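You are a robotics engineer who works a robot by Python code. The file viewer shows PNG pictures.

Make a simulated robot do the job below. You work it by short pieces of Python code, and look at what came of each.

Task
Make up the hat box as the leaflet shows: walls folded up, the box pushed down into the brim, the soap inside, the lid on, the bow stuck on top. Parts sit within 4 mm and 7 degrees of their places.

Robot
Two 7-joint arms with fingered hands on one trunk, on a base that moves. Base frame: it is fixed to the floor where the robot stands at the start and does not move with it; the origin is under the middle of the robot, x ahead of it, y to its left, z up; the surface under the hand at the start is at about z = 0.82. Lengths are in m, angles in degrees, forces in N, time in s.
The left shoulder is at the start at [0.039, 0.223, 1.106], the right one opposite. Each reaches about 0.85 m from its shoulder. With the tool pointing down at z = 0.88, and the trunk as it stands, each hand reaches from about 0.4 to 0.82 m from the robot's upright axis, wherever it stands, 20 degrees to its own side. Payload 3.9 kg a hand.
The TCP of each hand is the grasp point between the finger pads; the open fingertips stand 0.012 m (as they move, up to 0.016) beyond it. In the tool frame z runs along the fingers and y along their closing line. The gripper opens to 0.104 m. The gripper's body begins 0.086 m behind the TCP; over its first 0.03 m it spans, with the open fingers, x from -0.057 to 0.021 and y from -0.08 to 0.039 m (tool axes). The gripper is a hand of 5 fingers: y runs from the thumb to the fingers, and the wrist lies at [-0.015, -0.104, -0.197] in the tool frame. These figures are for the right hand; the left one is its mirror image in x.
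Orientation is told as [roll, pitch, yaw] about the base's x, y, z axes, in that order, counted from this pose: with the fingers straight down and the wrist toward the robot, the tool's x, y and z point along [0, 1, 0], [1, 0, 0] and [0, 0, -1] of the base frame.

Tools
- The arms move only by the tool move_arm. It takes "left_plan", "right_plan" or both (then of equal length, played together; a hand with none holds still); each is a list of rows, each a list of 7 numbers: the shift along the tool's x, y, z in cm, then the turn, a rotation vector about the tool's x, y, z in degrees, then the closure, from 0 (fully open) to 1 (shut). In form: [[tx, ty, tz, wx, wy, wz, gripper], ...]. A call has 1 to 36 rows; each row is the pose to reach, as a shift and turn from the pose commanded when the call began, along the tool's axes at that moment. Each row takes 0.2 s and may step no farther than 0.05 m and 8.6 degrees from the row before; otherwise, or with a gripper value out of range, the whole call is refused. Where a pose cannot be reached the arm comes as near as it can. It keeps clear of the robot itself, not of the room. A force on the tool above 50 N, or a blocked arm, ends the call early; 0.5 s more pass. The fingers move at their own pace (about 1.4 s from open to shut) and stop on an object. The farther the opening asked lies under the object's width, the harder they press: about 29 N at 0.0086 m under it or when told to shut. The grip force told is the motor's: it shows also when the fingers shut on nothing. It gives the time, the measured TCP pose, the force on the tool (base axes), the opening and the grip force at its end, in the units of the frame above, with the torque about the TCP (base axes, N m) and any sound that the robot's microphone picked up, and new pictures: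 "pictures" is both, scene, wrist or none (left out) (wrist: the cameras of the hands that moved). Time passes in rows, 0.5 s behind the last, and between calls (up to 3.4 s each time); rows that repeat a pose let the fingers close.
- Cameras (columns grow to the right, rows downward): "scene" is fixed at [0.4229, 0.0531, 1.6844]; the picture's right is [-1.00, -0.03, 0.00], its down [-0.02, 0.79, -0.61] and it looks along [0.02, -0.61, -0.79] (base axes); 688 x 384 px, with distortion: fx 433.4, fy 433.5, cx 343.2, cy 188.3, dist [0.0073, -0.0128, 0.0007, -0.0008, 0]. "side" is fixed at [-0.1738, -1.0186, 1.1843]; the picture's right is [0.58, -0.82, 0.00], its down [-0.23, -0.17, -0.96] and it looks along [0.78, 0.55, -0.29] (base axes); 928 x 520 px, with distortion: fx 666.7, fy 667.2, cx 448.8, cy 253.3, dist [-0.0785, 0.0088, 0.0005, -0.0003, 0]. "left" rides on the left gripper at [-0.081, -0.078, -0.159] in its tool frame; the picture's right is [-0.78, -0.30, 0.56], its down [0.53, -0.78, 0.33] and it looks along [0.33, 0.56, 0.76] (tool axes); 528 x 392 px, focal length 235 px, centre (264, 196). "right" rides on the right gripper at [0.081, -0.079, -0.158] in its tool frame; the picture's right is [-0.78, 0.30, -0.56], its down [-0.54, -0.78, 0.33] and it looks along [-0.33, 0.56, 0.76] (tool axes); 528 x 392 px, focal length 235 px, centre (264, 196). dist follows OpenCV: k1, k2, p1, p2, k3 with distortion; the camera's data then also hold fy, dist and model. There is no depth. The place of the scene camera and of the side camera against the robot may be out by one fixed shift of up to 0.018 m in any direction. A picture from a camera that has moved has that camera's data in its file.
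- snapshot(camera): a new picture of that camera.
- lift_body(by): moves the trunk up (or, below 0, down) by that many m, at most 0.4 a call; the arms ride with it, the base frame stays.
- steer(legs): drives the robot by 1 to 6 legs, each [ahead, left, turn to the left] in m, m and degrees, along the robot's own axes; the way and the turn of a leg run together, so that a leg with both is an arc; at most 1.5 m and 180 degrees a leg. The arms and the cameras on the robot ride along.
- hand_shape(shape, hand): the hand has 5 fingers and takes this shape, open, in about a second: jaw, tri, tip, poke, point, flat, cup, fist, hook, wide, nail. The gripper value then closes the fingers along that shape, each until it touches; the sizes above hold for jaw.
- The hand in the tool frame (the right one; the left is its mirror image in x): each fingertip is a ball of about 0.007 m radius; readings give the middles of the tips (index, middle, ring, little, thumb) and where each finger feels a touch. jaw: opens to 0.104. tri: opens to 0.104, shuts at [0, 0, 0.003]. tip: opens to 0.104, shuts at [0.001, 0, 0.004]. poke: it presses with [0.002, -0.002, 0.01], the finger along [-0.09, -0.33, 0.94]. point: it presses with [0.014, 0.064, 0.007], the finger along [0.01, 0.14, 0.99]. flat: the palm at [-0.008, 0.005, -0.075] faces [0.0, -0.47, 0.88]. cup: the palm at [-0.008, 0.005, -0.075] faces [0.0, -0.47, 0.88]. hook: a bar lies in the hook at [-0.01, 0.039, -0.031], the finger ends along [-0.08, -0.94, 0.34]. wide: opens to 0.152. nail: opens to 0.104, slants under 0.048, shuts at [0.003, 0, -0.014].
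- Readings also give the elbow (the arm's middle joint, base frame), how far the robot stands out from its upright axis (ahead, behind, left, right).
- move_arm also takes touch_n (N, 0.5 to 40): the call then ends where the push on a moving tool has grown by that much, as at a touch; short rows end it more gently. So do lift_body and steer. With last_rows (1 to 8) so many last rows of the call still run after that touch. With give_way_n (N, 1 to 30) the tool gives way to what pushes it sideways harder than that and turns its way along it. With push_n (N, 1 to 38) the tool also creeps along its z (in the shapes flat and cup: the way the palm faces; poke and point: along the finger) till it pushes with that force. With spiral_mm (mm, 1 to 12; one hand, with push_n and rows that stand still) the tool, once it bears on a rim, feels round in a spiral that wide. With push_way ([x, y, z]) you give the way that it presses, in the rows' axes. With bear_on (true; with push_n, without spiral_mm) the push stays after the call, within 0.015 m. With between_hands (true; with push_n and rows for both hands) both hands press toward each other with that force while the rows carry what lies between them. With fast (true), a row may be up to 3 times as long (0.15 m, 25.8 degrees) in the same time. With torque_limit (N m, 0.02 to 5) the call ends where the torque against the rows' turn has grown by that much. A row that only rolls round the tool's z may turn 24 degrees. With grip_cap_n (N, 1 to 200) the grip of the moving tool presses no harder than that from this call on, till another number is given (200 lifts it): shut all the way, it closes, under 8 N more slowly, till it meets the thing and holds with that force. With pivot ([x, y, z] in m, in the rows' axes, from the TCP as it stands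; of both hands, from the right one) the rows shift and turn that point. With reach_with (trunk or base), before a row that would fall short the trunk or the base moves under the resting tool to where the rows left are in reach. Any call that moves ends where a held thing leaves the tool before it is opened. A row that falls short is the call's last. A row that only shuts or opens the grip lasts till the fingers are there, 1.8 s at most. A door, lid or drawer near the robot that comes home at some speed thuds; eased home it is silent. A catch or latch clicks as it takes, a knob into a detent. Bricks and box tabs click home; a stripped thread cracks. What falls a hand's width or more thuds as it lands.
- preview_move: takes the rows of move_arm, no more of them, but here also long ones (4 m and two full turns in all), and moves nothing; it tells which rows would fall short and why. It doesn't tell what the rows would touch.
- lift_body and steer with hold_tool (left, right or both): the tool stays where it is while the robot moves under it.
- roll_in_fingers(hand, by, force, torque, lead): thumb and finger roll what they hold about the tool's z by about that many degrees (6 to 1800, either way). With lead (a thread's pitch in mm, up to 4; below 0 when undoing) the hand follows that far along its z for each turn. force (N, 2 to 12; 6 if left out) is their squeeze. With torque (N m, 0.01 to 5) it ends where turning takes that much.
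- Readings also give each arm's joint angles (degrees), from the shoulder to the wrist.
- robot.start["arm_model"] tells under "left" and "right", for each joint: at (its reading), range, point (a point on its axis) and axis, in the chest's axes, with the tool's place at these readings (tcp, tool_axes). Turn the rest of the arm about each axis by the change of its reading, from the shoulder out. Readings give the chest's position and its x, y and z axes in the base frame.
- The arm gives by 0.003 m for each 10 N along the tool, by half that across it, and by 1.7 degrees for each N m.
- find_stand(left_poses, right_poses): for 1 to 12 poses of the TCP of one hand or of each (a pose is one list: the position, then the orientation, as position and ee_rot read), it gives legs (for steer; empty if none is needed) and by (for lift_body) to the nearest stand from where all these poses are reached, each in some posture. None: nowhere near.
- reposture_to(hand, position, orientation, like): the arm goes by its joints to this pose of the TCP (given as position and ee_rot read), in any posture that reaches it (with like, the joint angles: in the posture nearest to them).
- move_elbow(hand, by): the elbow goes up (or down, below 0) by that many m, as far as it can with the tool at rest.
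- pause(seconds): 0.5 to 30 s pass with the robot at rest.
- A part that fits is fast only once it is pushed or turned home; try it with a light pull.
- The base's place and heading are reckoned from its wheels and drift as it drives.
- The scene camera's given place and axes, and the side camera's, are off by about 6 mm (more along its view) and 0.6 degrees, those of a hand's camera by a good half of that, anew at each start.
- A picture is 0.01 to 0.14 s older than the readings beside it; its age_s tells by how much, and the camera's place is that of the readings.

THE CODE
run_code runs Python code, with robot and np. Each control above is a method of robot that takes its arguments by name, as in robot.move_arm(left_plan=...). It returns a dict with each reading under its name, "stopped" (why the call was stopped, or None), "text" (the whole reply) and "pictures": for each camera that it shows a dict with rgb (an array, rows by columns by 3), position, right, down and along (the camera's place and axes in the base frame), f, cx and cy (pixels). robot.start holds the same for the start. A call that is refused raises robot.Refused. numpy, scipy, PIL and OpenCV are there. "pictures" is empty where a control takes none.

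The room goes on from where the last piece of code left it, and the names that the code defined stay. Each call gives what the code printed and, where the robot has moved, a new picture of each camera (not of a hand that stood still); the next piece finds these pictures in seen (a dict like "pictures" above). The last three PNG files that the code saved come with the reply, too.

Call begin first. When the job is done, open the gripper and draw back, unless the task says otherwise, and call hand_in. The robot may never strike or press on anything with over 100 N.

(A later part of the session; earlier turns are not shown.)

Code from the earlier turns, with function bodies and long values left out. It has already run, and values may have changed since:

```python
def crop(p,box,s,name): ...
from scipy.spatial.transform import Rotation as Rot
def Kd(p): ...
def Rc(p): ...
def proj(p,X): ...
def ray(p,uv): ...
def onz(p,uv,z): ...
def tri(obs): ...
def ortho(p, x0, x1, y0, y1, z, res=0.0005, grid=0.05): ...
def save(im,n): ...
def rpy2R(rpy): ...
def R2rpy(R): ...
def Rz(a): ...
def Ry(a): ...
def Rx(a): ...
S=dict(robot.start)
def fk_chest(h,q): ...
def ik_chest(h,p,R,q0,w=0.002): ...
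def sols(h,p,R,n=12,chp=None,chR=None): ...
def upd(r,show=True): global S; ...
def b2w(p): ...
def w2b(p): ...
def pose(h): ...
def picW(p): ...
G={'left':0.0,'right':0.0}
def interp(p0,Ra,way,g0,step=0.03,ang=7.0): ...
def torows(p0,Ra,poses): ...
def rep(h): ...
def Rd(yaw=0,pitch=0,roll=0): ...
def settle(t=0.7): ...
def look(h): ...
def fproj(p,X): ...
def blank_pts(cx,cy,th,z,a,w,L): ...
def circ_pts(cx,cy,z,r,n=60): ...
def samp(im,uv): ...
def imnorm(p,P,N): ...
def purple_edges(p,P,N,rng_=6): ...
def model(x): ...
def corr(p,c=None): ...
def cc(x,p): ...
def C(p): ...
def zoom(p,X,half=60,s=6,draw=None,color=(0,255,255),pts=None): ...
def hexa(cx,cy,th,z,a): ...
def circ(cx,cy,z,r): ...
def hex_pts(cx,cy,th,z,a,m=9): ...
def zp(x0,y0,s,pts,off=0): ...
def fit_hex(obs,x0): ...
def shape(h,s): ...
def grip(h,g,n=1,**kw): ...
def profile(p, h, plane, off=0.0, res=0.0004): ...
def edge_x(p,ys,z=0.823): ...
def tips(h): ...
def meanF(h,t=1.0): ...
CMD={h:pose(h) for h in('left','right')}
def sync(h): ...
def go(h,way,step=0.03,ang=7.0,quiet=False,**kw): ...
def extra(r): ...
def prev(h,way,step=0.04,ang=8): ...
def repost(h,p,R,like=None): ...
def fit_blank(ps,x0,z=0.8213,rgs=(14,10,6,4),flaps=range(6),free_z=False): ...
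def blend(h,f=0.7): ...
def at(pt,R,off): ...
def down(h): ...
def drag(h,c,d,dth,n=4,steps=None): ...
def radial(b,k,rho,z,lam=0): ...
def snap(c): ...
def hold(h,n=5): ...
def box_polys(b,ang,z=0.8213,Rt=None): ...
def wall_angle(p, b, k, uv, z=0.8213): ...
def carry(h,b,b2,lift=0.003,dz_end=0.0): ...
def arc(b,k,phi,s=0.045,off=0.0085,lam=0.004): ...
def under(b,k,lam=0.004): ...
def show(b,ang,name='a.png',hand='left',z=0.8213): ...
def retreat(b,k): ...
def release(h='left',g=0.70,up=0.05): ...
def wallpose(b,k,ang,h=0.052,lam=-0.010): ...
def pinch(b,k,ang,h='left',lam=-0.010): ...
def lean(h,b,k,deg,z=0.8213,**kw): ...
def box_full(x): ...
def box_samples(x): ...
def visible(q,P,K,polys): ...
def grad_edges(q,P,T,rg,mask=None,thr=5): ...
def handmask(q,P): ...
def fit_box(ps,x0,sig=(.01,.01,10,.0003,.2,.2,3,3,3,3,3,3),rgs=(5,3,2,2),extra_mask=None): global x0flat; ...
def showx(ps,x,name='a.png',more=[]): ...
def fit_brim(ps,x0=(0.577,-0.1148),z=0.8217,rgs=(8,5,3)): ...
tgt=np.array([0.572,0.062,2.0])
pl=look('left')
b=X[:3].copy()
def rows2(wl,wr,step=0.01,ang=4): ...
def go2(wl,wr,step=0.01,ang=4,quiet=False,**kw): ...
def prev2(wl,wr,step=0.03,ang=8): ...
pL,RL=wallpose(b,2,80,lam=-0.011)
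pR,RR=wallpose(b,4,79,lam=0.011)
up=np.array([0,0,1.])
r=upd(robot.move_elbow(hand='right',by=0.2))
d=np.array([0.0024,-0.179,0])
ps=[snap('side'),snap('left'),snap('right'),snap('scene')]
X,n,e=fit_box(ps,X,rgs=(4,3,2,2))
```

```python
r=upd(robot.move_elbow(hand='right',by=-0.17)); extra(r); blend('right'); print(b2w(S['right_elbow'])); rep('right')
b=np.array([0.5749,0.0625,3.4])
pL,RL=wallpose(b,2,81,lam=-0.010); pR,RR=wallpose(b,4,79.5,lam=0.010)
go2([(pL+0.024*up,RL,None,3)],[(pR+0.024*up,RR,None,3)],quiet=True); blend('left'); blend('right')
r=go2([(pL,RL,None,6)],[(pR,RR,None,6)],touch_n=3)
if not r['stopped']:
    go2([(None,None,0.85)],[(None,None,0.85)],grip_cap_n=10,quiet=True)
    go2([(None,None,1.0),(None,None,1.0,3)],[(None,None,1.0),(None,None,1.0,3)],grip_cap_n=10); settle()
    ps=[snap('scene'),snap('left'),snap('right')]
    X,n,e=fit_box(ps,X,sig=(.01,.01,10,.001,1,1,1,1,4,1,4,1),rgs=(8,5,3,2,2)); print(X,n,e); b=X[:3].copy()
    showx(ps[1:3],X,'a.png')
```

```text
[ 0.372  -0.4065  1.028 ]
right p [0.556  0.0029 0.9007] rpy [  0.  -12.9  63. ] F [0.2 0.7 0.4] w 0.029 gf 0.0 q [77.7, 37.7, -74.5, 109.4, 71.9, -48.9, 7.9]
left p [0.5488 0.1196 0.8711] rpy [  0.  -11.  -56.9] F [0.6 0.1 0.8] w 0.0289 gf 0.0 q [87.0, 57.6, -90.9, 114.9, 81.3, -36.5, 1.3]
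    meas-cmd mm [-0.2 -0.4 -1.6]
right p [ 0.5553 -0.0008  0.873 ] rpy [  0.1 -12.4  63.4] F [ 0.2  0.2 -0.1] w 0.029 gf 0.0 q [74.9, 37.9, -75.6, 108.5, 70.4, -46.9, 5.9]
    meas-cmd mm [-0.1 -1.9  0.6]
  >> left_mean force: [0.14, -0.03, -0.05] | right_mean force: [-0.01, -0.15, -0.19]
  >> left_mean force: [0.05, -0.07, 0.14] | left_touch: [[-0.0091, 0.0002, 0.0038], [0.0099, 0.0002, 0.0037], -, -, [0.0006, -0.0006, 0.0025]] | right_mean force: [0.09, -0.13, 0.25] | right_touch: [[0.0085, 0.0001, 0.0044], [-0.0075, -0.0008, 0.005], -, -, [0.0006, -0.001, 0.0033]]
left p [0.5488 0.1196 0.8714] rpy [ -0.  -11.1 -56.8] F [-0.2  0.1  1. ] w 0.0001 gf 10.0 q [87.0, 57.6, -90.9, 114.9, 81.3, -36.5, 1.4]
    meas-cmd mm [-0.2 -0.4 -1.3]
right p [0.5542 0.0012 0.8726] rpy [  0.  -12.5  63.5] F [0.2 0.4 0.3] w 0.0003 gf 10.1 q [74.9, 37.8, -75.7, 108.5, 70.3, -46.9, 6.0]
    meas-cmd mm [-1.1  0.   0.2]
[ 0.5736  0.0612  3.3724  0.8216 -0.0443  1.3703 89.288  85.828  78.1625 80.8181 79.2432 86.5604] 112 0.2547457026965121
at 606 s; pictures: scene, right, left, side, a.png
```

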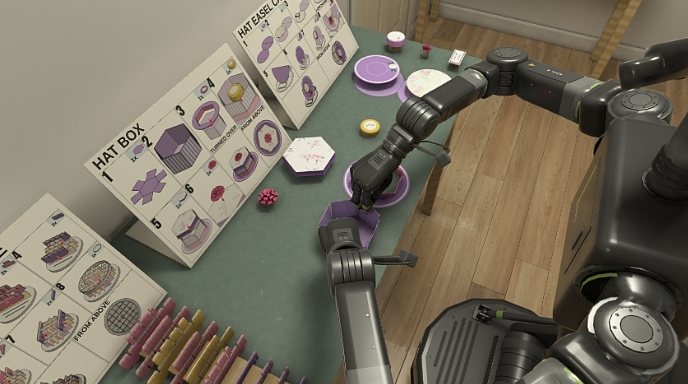

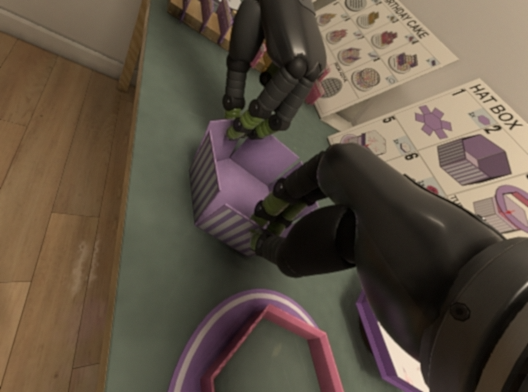

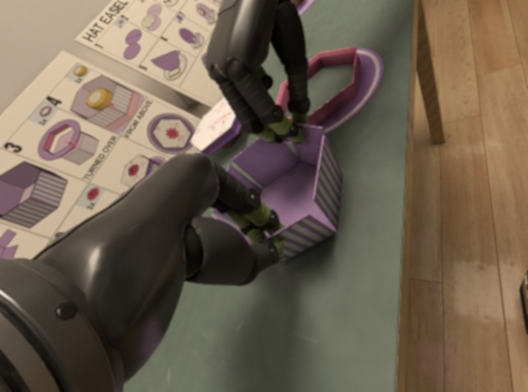

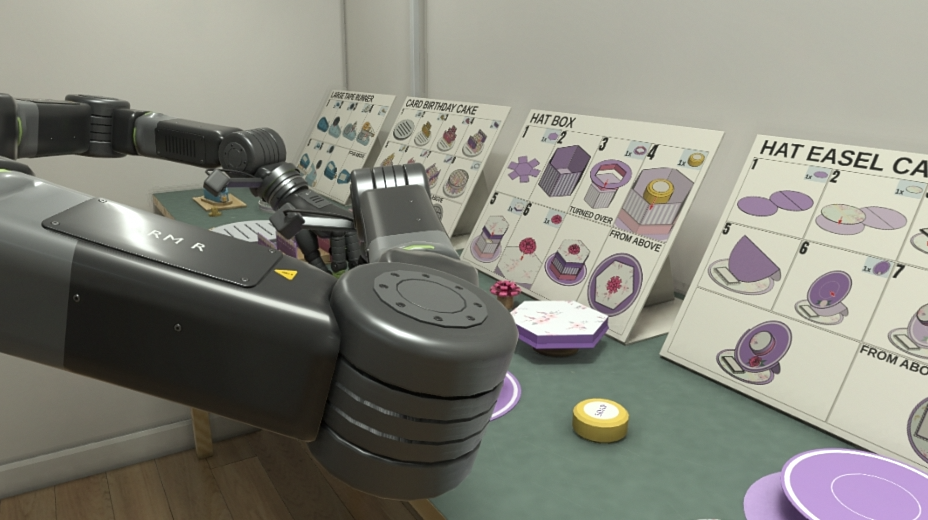

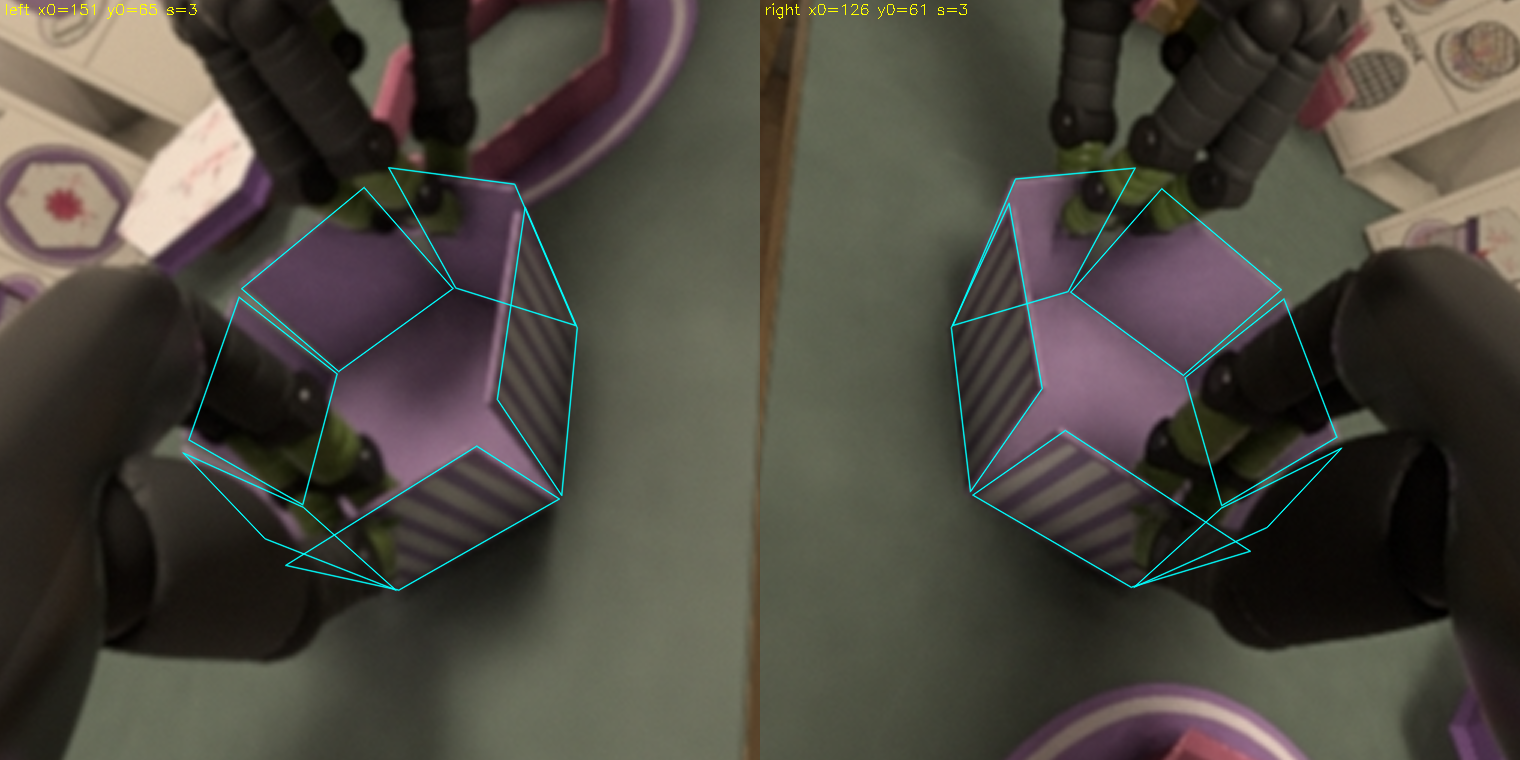

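```python
def move2(d,dth=0,c=None,step=0.005,**kw):
    d=np.array(d,float); m=int(max(2,np.ceil(np.linalg.norm(d)/step),abs(dth)/1.0)); W={}
    c=np.zeros(3) if c is None else np.r_[c[:2],0]
    for h in('left','right'):
        p,R=CMD[h]; W[h]=[(c+d*f+Rz(dth*f)@(p-c),Rz(dth*f)@R) for f in np.arange(1,m+1)/m]
    return go2(W['left'],W['right'],step=0.03,**kw)
move2([0,0,0.04],step=0.004); settle(1)
X0=X.copy(); X0[3]+=0.04; X0[4:6]=0
ps=[snap('scene'),snap('left'),snap('right')]
X,n,e=fit_box(ps,X0,sig=(.01,.01,10,.005,4,4,1,1,3,1,3,1),rgs=(8,5,3,2,2)); print(X,n,e)
showx(ps[1:3],X,'a.png')
```

```text
>> left_touch: [[-0.0094, -0.0002, 0.0039], [0.0087, -0.0008, 0.0037], -, -, [0.0002, -0.0009, 0.0028]] | right_touch: [[0.0079, -0.0004, 0.0043], [-0.0077, -0.0004, 0.0029], -, -, [-0.0002, -0.0012, 0.0031]]
left p [0.5481 0.1196 0.9126] rpy [ -0.  -11.1 -56.8] F [-0.   0.9 -0.5] w 0.0001 gf 10.3 q [91.6, 58.0, -89.4, 115.9, 85.7, -40.3, 1.7]
    meas-cmd mm [-0.8 -0.3 -0.1]
right p [0.5542 0.0005 0.9125] rpy [  0.1 -12.4  63.5] F [ 0.3 -0.2  0.5] w 0.0003 gf 10.1 q [78.4, 37.6, -73.4, 109.4, 73.8, -50.7, 6.9]
    meas-cmd mm [-1.2 -0.6  0.1]
[ 0.5696  0.0594  2.1572  0.8619  0.9268  3.309  88.6396 84.9377 76.8137 82.5494 82.6928 86.2919] 121 0.2646196184092749
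at 609 s; pictures: scene, right, left, side, a.png
```

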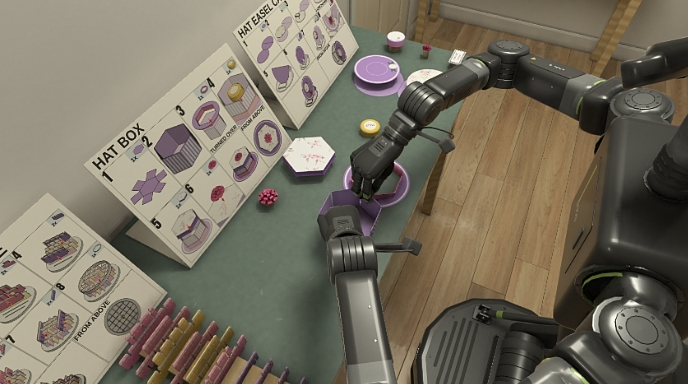

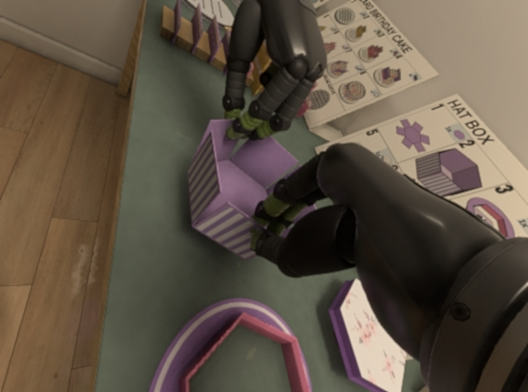

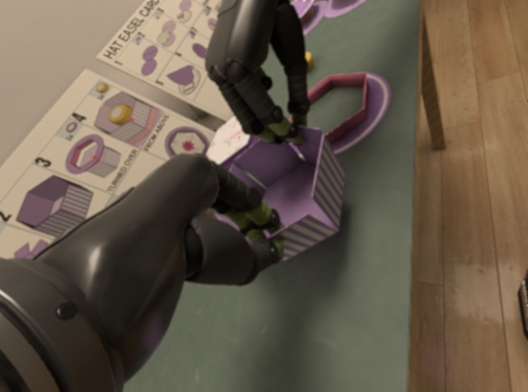

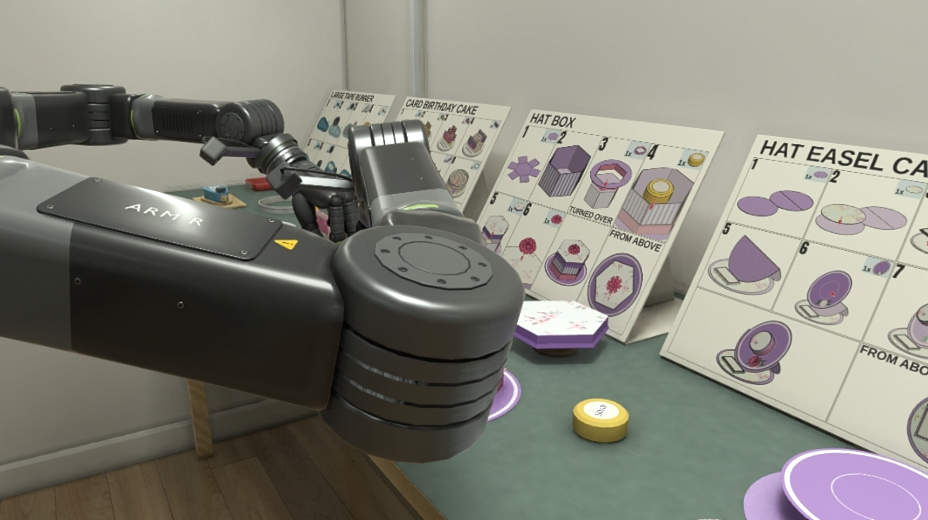

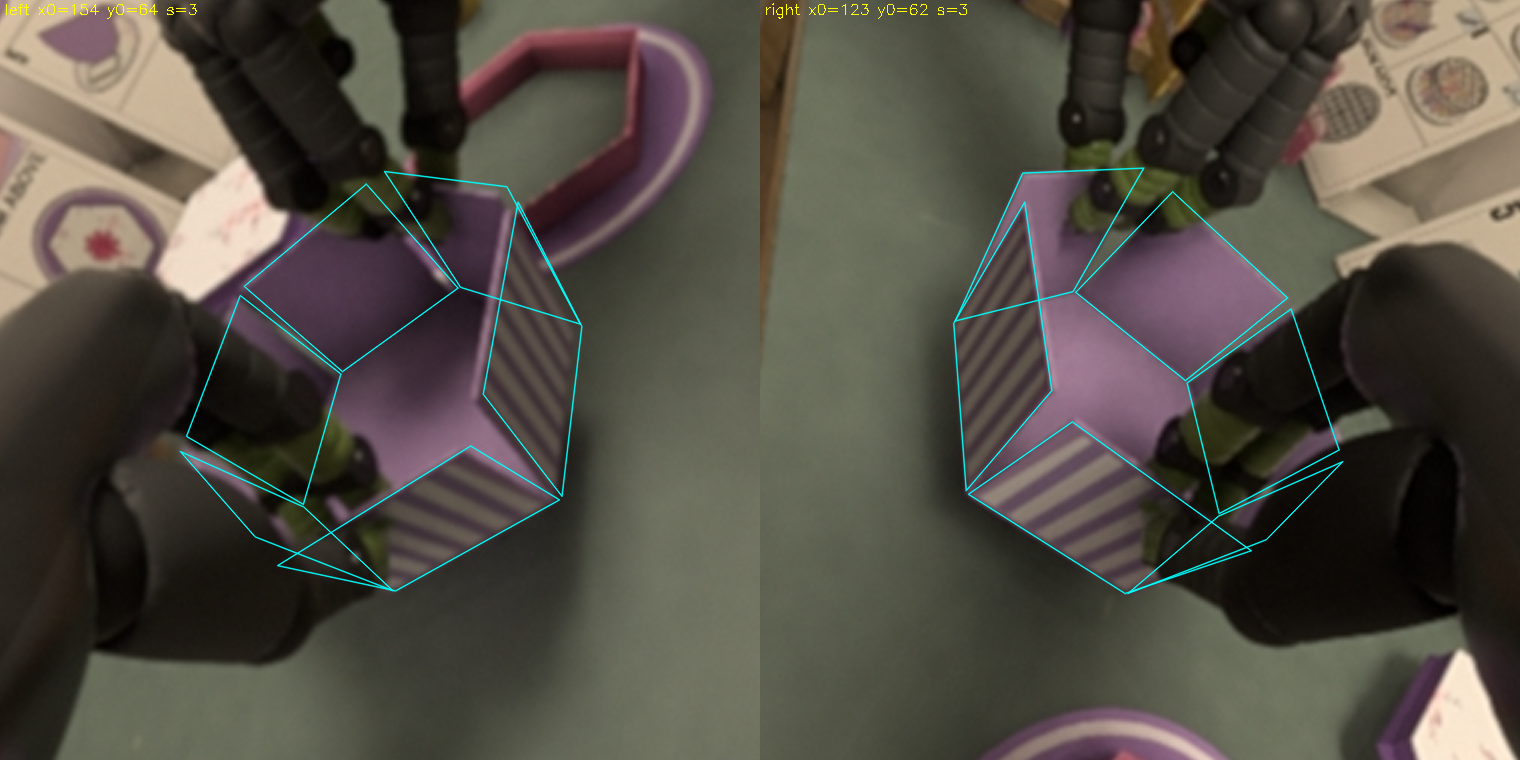

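```python
BR=np.array([0.577,-0.1148,1.9])
d=np.r_[BR[:2]-X[:2],0]
move2(d,step=0.006); settle(1)
X0=X.copy(); X0[:2]=BR[:2]
ps=[snap('scene'),snap('left'),snap('right')]
X,n,e=fit_box(ps,X0,sig=(.01,.01,10,.003,3,3,1,1,3,1,3,1),rgs=(6,4,3,2,2)); print(X,n,e)
for q in ps: print(q['cam'],fit_brim([q],rgs=(4,3)))
col=[hexa(BR[0],BR[1],BR[2],0.8425,0.0592),circ(BR[0],BR[1],0.8217,0.0847)]
showx(ps[1:3],X,'a.png',col); showx(ps[:1],X,'b.png',col)
```

```text
>> left_touch: [[-0.0094, -0.0002, 0.0044], [0.0086, 0.0005, 0.0042], -, -, [0.0002, -0.0011, 0.0034]] | right_touch: [[0.0098, -0.0002, 0.0042], [-0.01, -0.0004, 0.0027], -, -, [-0.0011, -0.0012, 0.0021]]
left p [ 0.557  -0.0537  0.9119] rpy [  0.1 -11.  -56.8] F [ 0.  -0.1  0.5] w 0.0001 gf 10.4 q [91.8, 29.0, -89.5, 107.4, 64.2, -45.9, 30.6]
    meas-cmd mm [ 0.6  0.5 -0.8]
right p [ 0.5634 -0.1741  0.9124] rpy [  0.2 -12.5  63.5] F [-0.8  0.3  0.8] w 0.0003 gf 9.6 q [71.5, 61.3, -63.9, 107.8, 100.1, -51.8, -25.8]
    meas-cmd mm [ 0.7 -1.1 -0. ]
[ 0.5793 -0.115   2.5753  0.861   1.9755  3.6184 89.0582 83.9329 73.6187 83.2397 84.1023 89.0356] 122 0.37674403184693084
scene (array([ 0.578 , -0.1161]), 12, 0.07)
left (array([ 0.5766, -0.1157]), 43, 0.14)
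right (array([ 0.5764, -0.1141]), 48, 0.13)
at 617 s; pictures: scene, right, left, side, a.png, b.png
```

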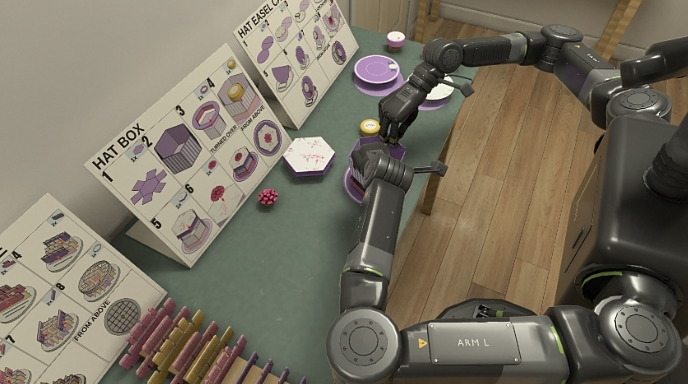

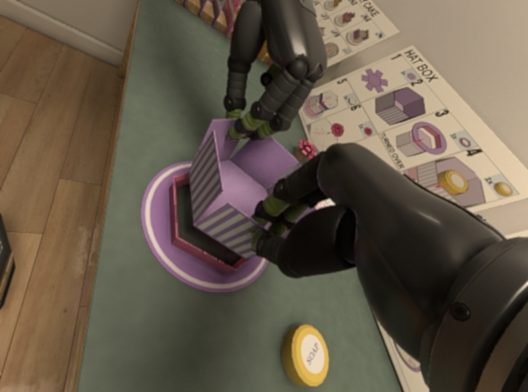

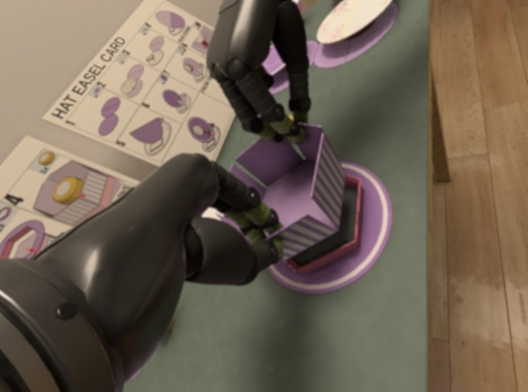

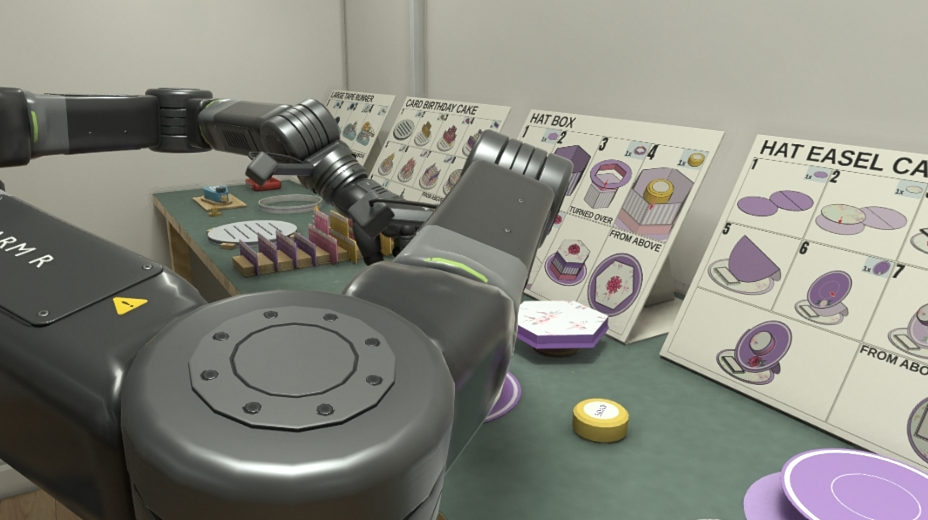

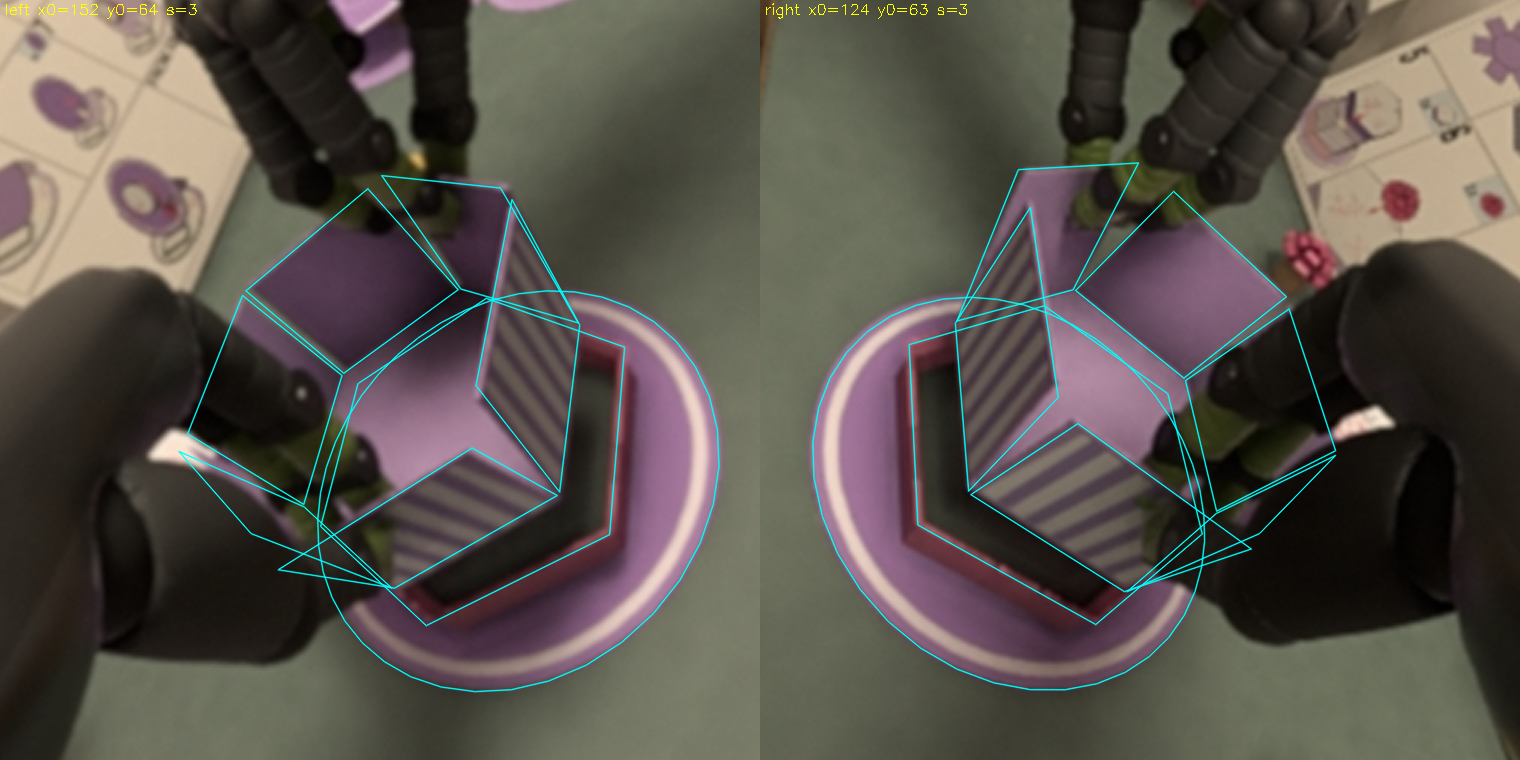

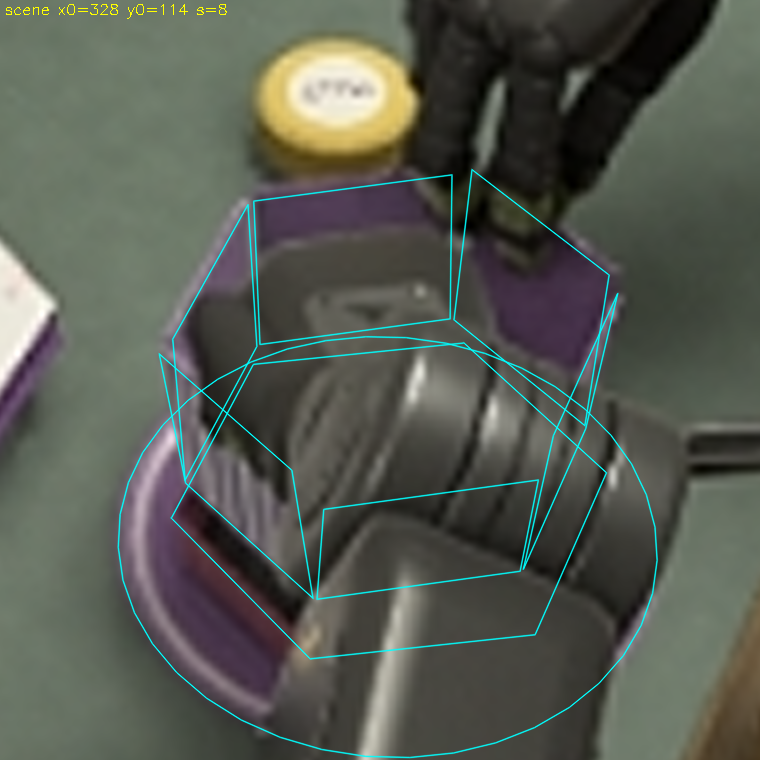

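```python
def move2r(d,rv,c,m=4,**kw):
    d=np.array(d,float); W={}; c=np.array(c,float)
    for h in('left','right'):
        p,R=CMD[h]; W[h]=[]
        for f in np.arange(1,m+1)/m:
            Q=Rot.from_rotvec(np.radians(rv)*f).as_matrix(); W[h].append((c+d*f+Q@(p-c),Q@R))
    return go2(W['left'],W['right'],step=0.03,**kw)
move2r([-0.0026,0,-0.012],np.array([-1.5,-3.0,-0.6]),[X[0],X[1],X[3]],m=8); settle(1)
X0=X.copy(); X0[:2]=BR[:2]; X0[3]-=0.012; X0[4:6]-=[1.5,3]; X0[6:]=[88,86,78,82,81,86.5]
ps=[snap('left'),snap('right')]
X,n,e=fit_box(ps,X0,sig=(.01,.01,10,.003,3,3,1,1,3,1,3,1),rgs=(4,3,2,2)); print(X,n,e)
for q in ps: print(q['cam'],fit_brim([q],rgs=(4,3)))
showx(ps,X,'a.png',col)
```

```text
>> left_touch: [[-0.0092, -0.0002, 0.004], [0.0089, 0.0002, 0.0043], -, -, [-0.0003, -0.0009, 0.0034]] | right_touch: [[0.0087, -0.0005, 0.0037], [-0.01, -0.0009, 0.0028], -, -, [-0.0006, -0.0014, 0.0028]]
left p [ 0.551  -0.0512  0.897 ] rpy [  1.8 -13.9 -57.6] F [-0.6 -0.6  0.2] w 0.0001 gf 9.9 q [88.6, 30.8, -89.7, 110.7, 55.7, -44.2, 34.1]
    meas-cmd mm [-0.7  1.5 -0.8]
right p [ 0.5561 -0.1727  0.9004] rpy [ -3.4 -12.6  63.4] F [ 0.6 -0.2 -0.2] w 0.0003 gf 9.9 q [71.9, 63.1, -67.3, 111.7, 95.1, -47.0, -23.2]
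    meas-cmd mm [-0.7 -1.2 -0.6]
[ 0.577  -0.1151  2.0574  0.8492 -0.9142  0.5552 87.8945 85.0181 75.6197 82.5878 81.7976 88.2343] 79 0.21460949724078027
left (array([ 0.5762, -0.1178]), 38, 0.04)
right (array([ 0.5777, -0.1148]), 44, 0.1)
at 620 s; pictures: scene, right, left, side, a.png
```

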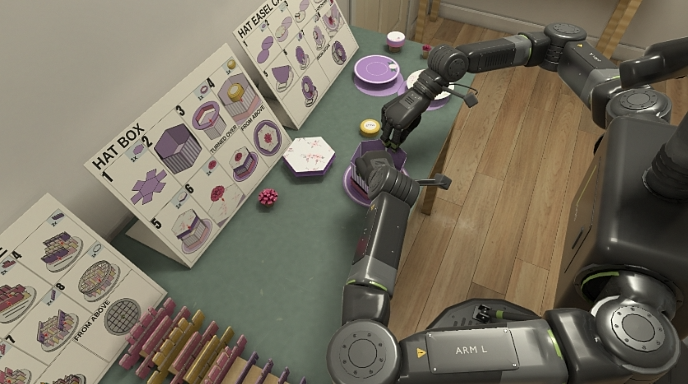

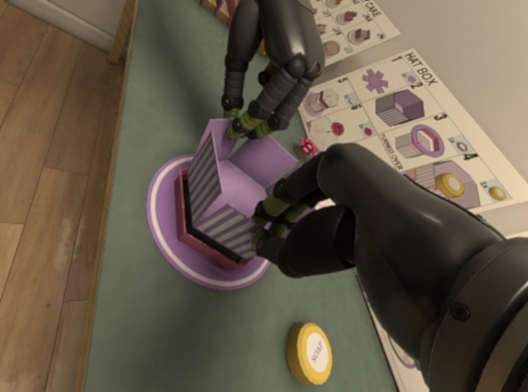

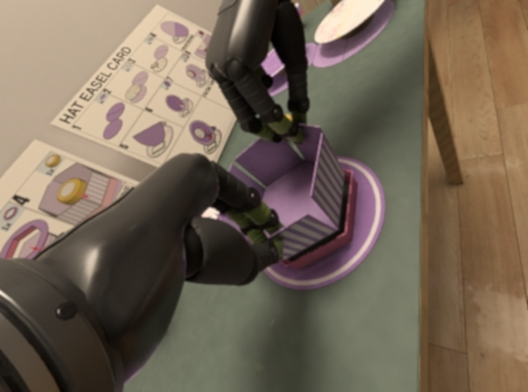

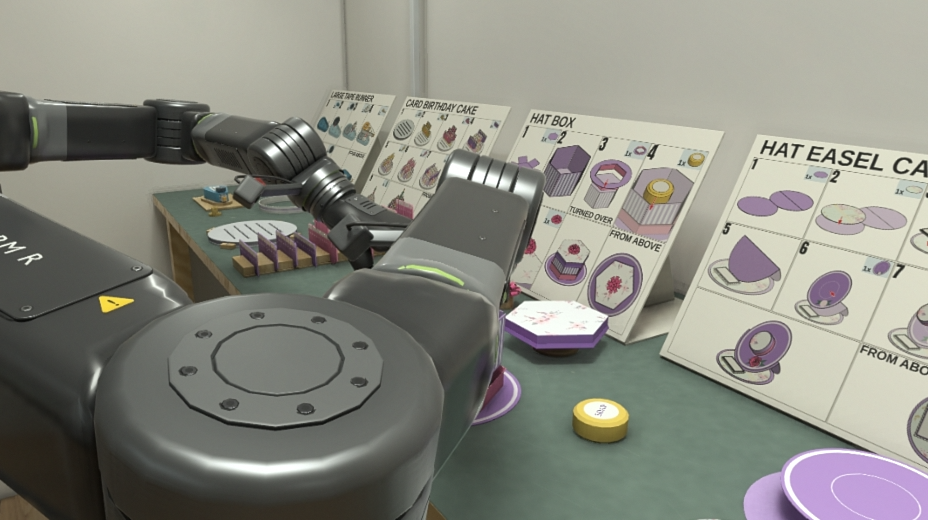

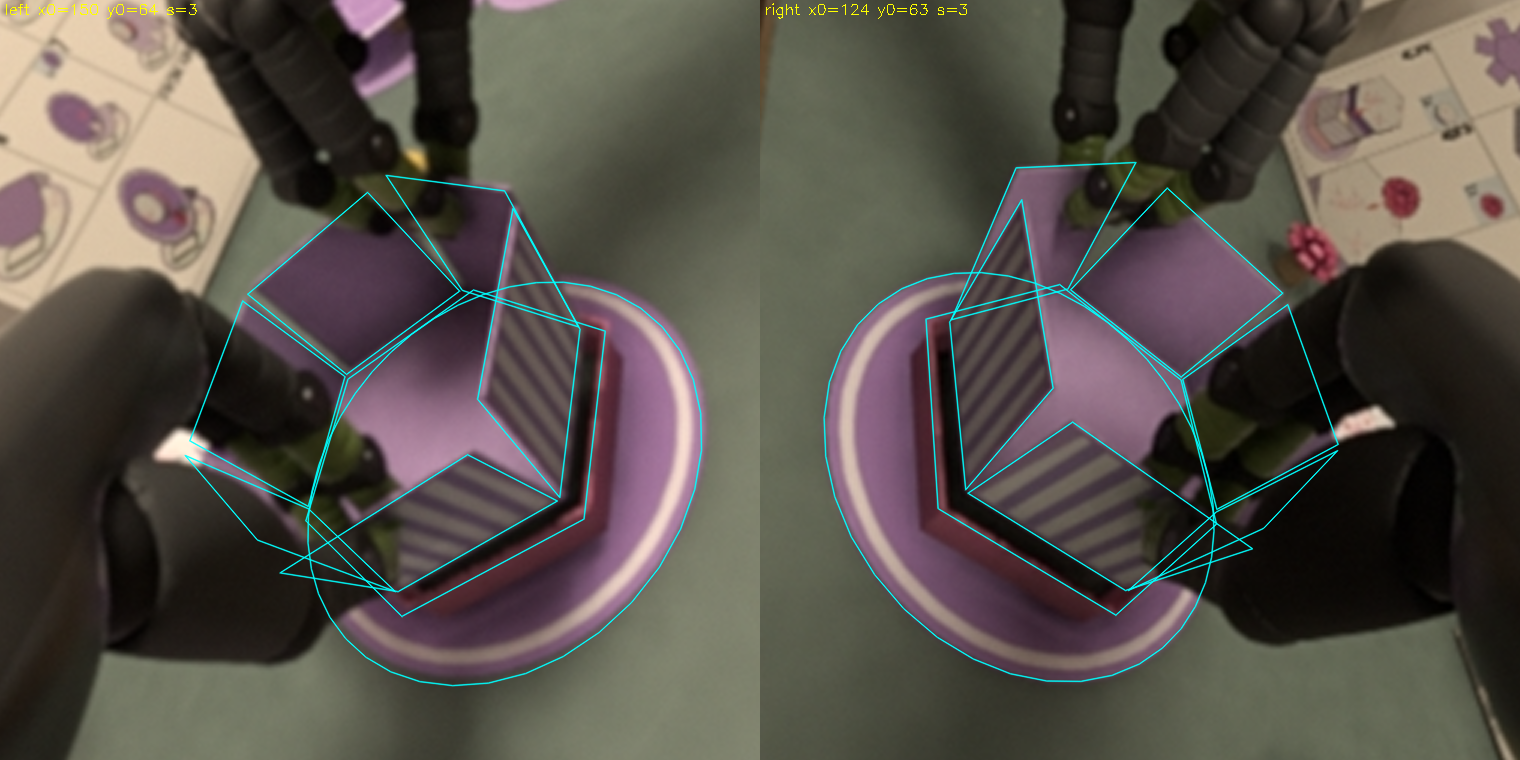

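```python
r=move2([0,-0.0007,-0.015],step=0.001,touch_n=3); 
print(meanF('left',1),meanF('right',1))
X0=X.copy(); X0[3]-=0.015
ps=[snap('left'),snap('right')]
for q in ps: print(q['cam'],fit_brim([q],rgs=(4,3)))
showx(ps,X0,'a.png',col)
save(np.hstack([zoom(q,[0.56,-0.115,0.84],76,5) for q in ps]),'b.png')
```

```text
>> left_touch: [[-0.0087, -0.0003, 0.0035], [0.0092, -0.0011, 0.0036], -, -, [0.0, -0.0004, 0.0026]] | right_touch: [[0.0075, 0.0002, 0.0041], [-0.0098, -0.0008, 0.0026], -, -, [-0.0015, -0.0005, 0.0029]]
left p [ 0.5516 -0.0515  0.8814] rpy [  1.8 -13.9 -57.6] F [-0.2 -1.5  0.7] w 0.0001 gf 9.8 q [86.7, 30.6, -90.1, 110.2, 53.6, -43.3, 34.2]
    meas-cmd mm [-0.2  1.9 -1.4]
right p [ 0.5565 -0.1723  0.8856] rpy [ -3.3 -12.7  63.5] F [-0.3  0.2 -0.6] w 0.0003 gf 10.1 q [70.0, 63.1, -67.7, 111.3, 94.4, -45.4, -24.4]
    meas-cmd mm [-0.3 -0.1 -0.4]
[ 0.368  -0.9191  1.4   ] [-0.2656  0.3556  0.54  ]
left (array([ 0.5784, -0.1139]), 33, 0.05)
right (array([ 0.5777, -0.1127]), 39, 0.13)
at 626 s; pictures: scene, right, left, side, a.png, b.png
```

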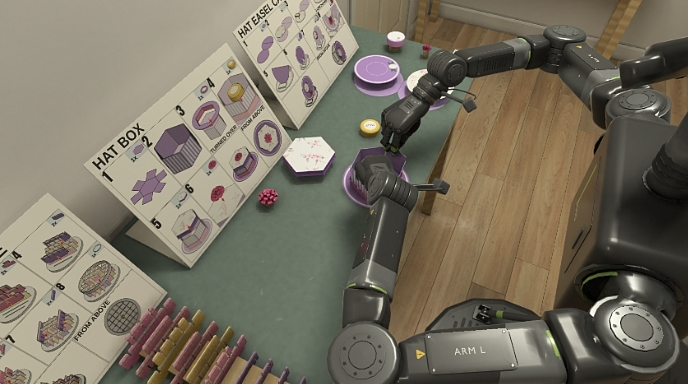

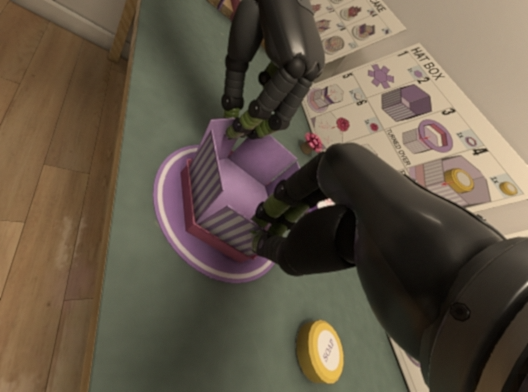

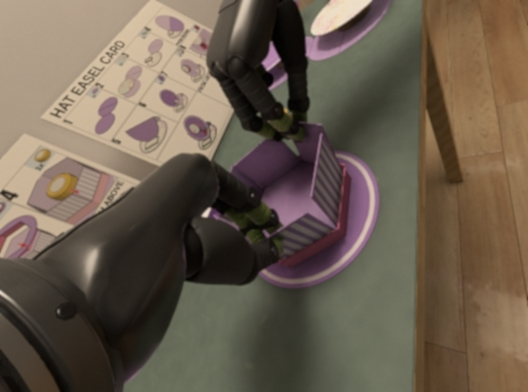

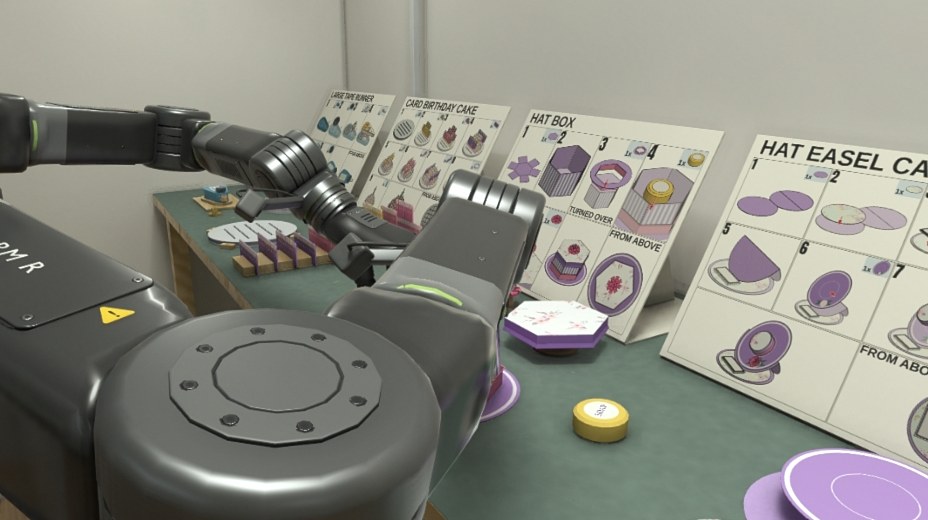

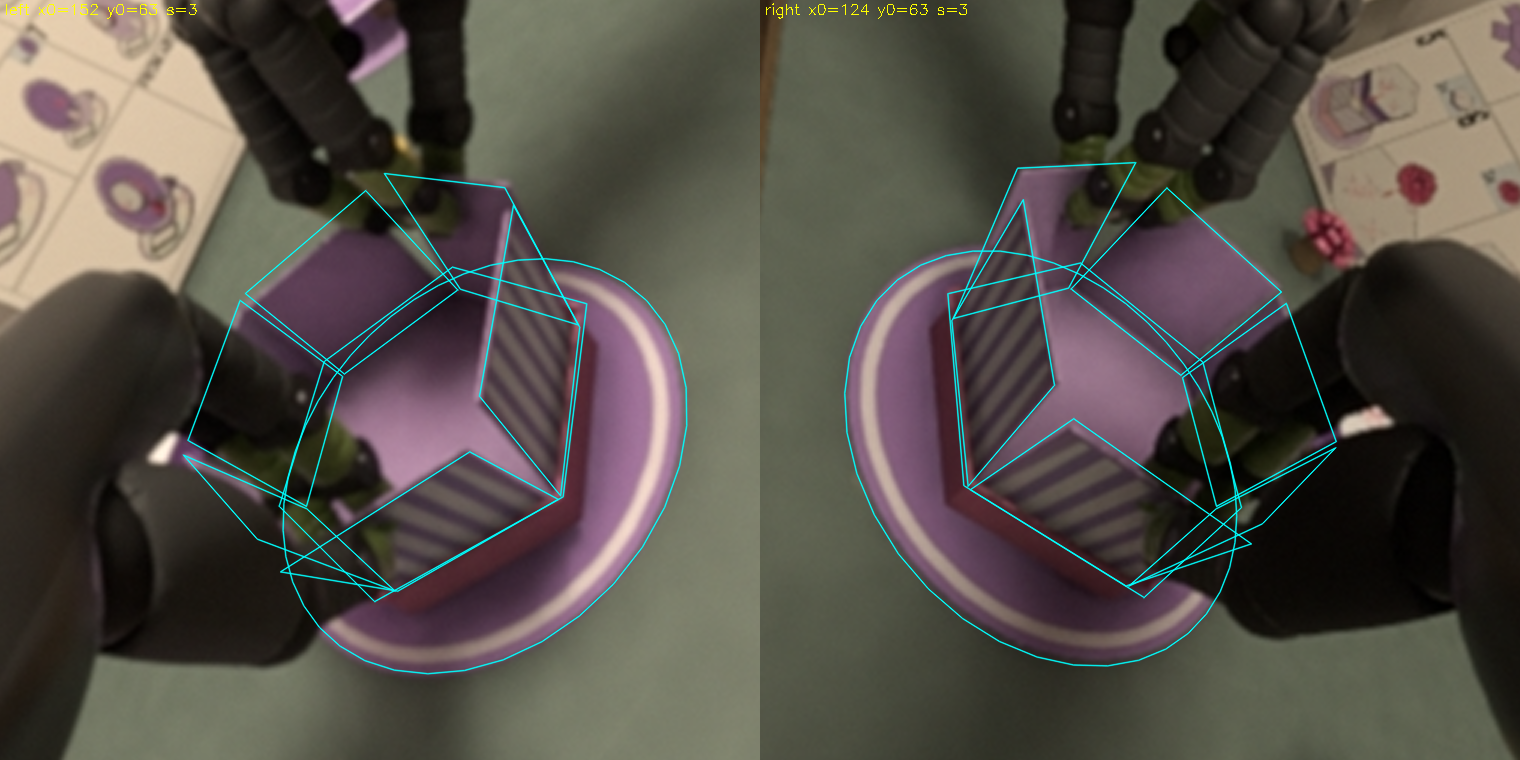

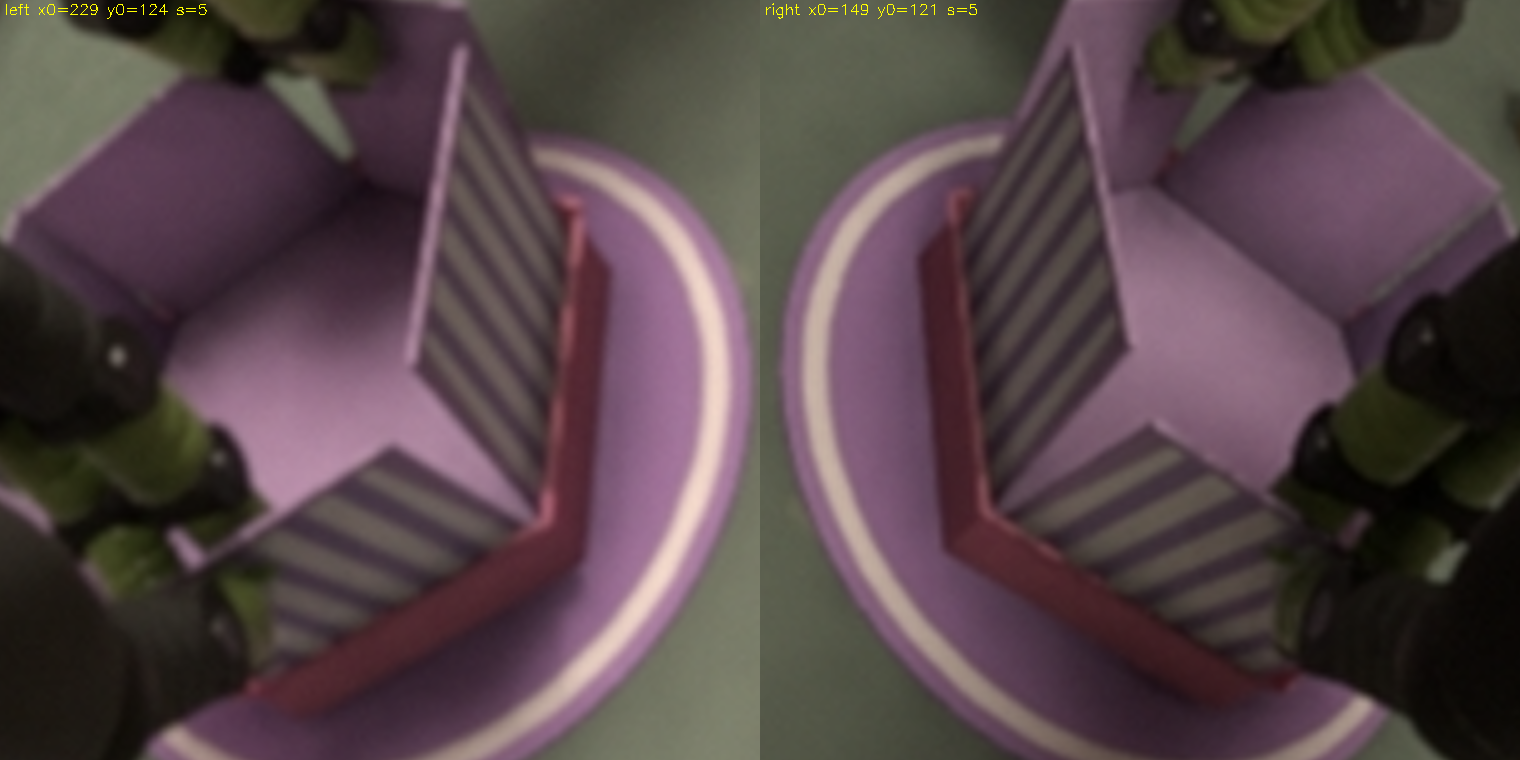

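```python
def leanway(h,b,k,deg,dz,z,m=10):
    t=np.radians(b[2]+60*k); ax=np.array([-np.sin(t),np.cos(t),0]); c=radial(b,k,0.054,z); p,R=CMD[h]; way=[]
    for i in range(1,m+1):
        Q=Rot.from_rotvec(ax*np.radians(deg*i/m)).as_matrix(); way.append((c+Q@(p-c)+[0,0,dz*i/m],Q@R))
    return way
b=np.array([0.5778,-0.1135,2.0])
wl=leanway('left',b,2,-9,-0.004,0.835); wr=leanway('right',b,4,-5,-0.004,0.835)
prev2(wl,wr)
r=go2(wl,wr,touch_n=4)
print(meanF('left',1),meanF('right',1))
ps=[snap('left'),snap('right')]
save(np.hstack([zoom(q,[0.56,-0.115,0.86],127,3) for q in ps]),'b.png')
```

```text
every row is in reach
left fingertips at the last pose, as now bent (base frame): [[0.362, -0.568, 0.875], [0.379, -0.564, 0.876], [0.39, -0.547, 0.945], [0.401, -0.543, 0.95], [0.368, -0.555, 0.875]]
right fingertips at the last pose, as now bent (base frame): [[0.33, -0.654, 0.879], [0.341, -0.668, 0.88], [0.335, -0.688, 0.948], [0.341, -0.698, 0.953], [0.327, -0.67, 0.879]]
  >> left_touch: [[-0.0093, -0.0006, 0.0038], [0.0095, 0.0001, 0.0043], -, -, [0.0003, -0.0013, 0.003]] | right_touch: [[0.0079, -0.0015, 0.0043], [-0.01, -0.0016, 0.0029], -, -, [-0.0007, -0.0021, 0.0035]]
left p [ 0.5544 -0.0578  0.8803] rpy [  2.   -4.9 -57.5] F [ 0.8 -0.4  0.5] w 0.0001 gf 10.0 q [91.8, 24.6, -92.6, 104.0, 64.3, -49.5, 29.9]
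    meas-cmd mm [-1.4  2.1  0.4]
right p [ 0.5593 -0.17    0.8838] rpy [-3.2 -7.7 63.6] F [-0.5  0.4 -0.3] w 0.0003 gf 9.8 q [72.9, 59.9, -69.2, 110.0, 90.8, -51.0, -20.4]
    meas-cmd mm [ 0.4 -1.7  1.3]
[ 0.1512  0.1056 -0.35  ] [-0.1762 -0.0186 -0.02  ]
at 630 s; pictures: scene, right, left, side, b.png
```

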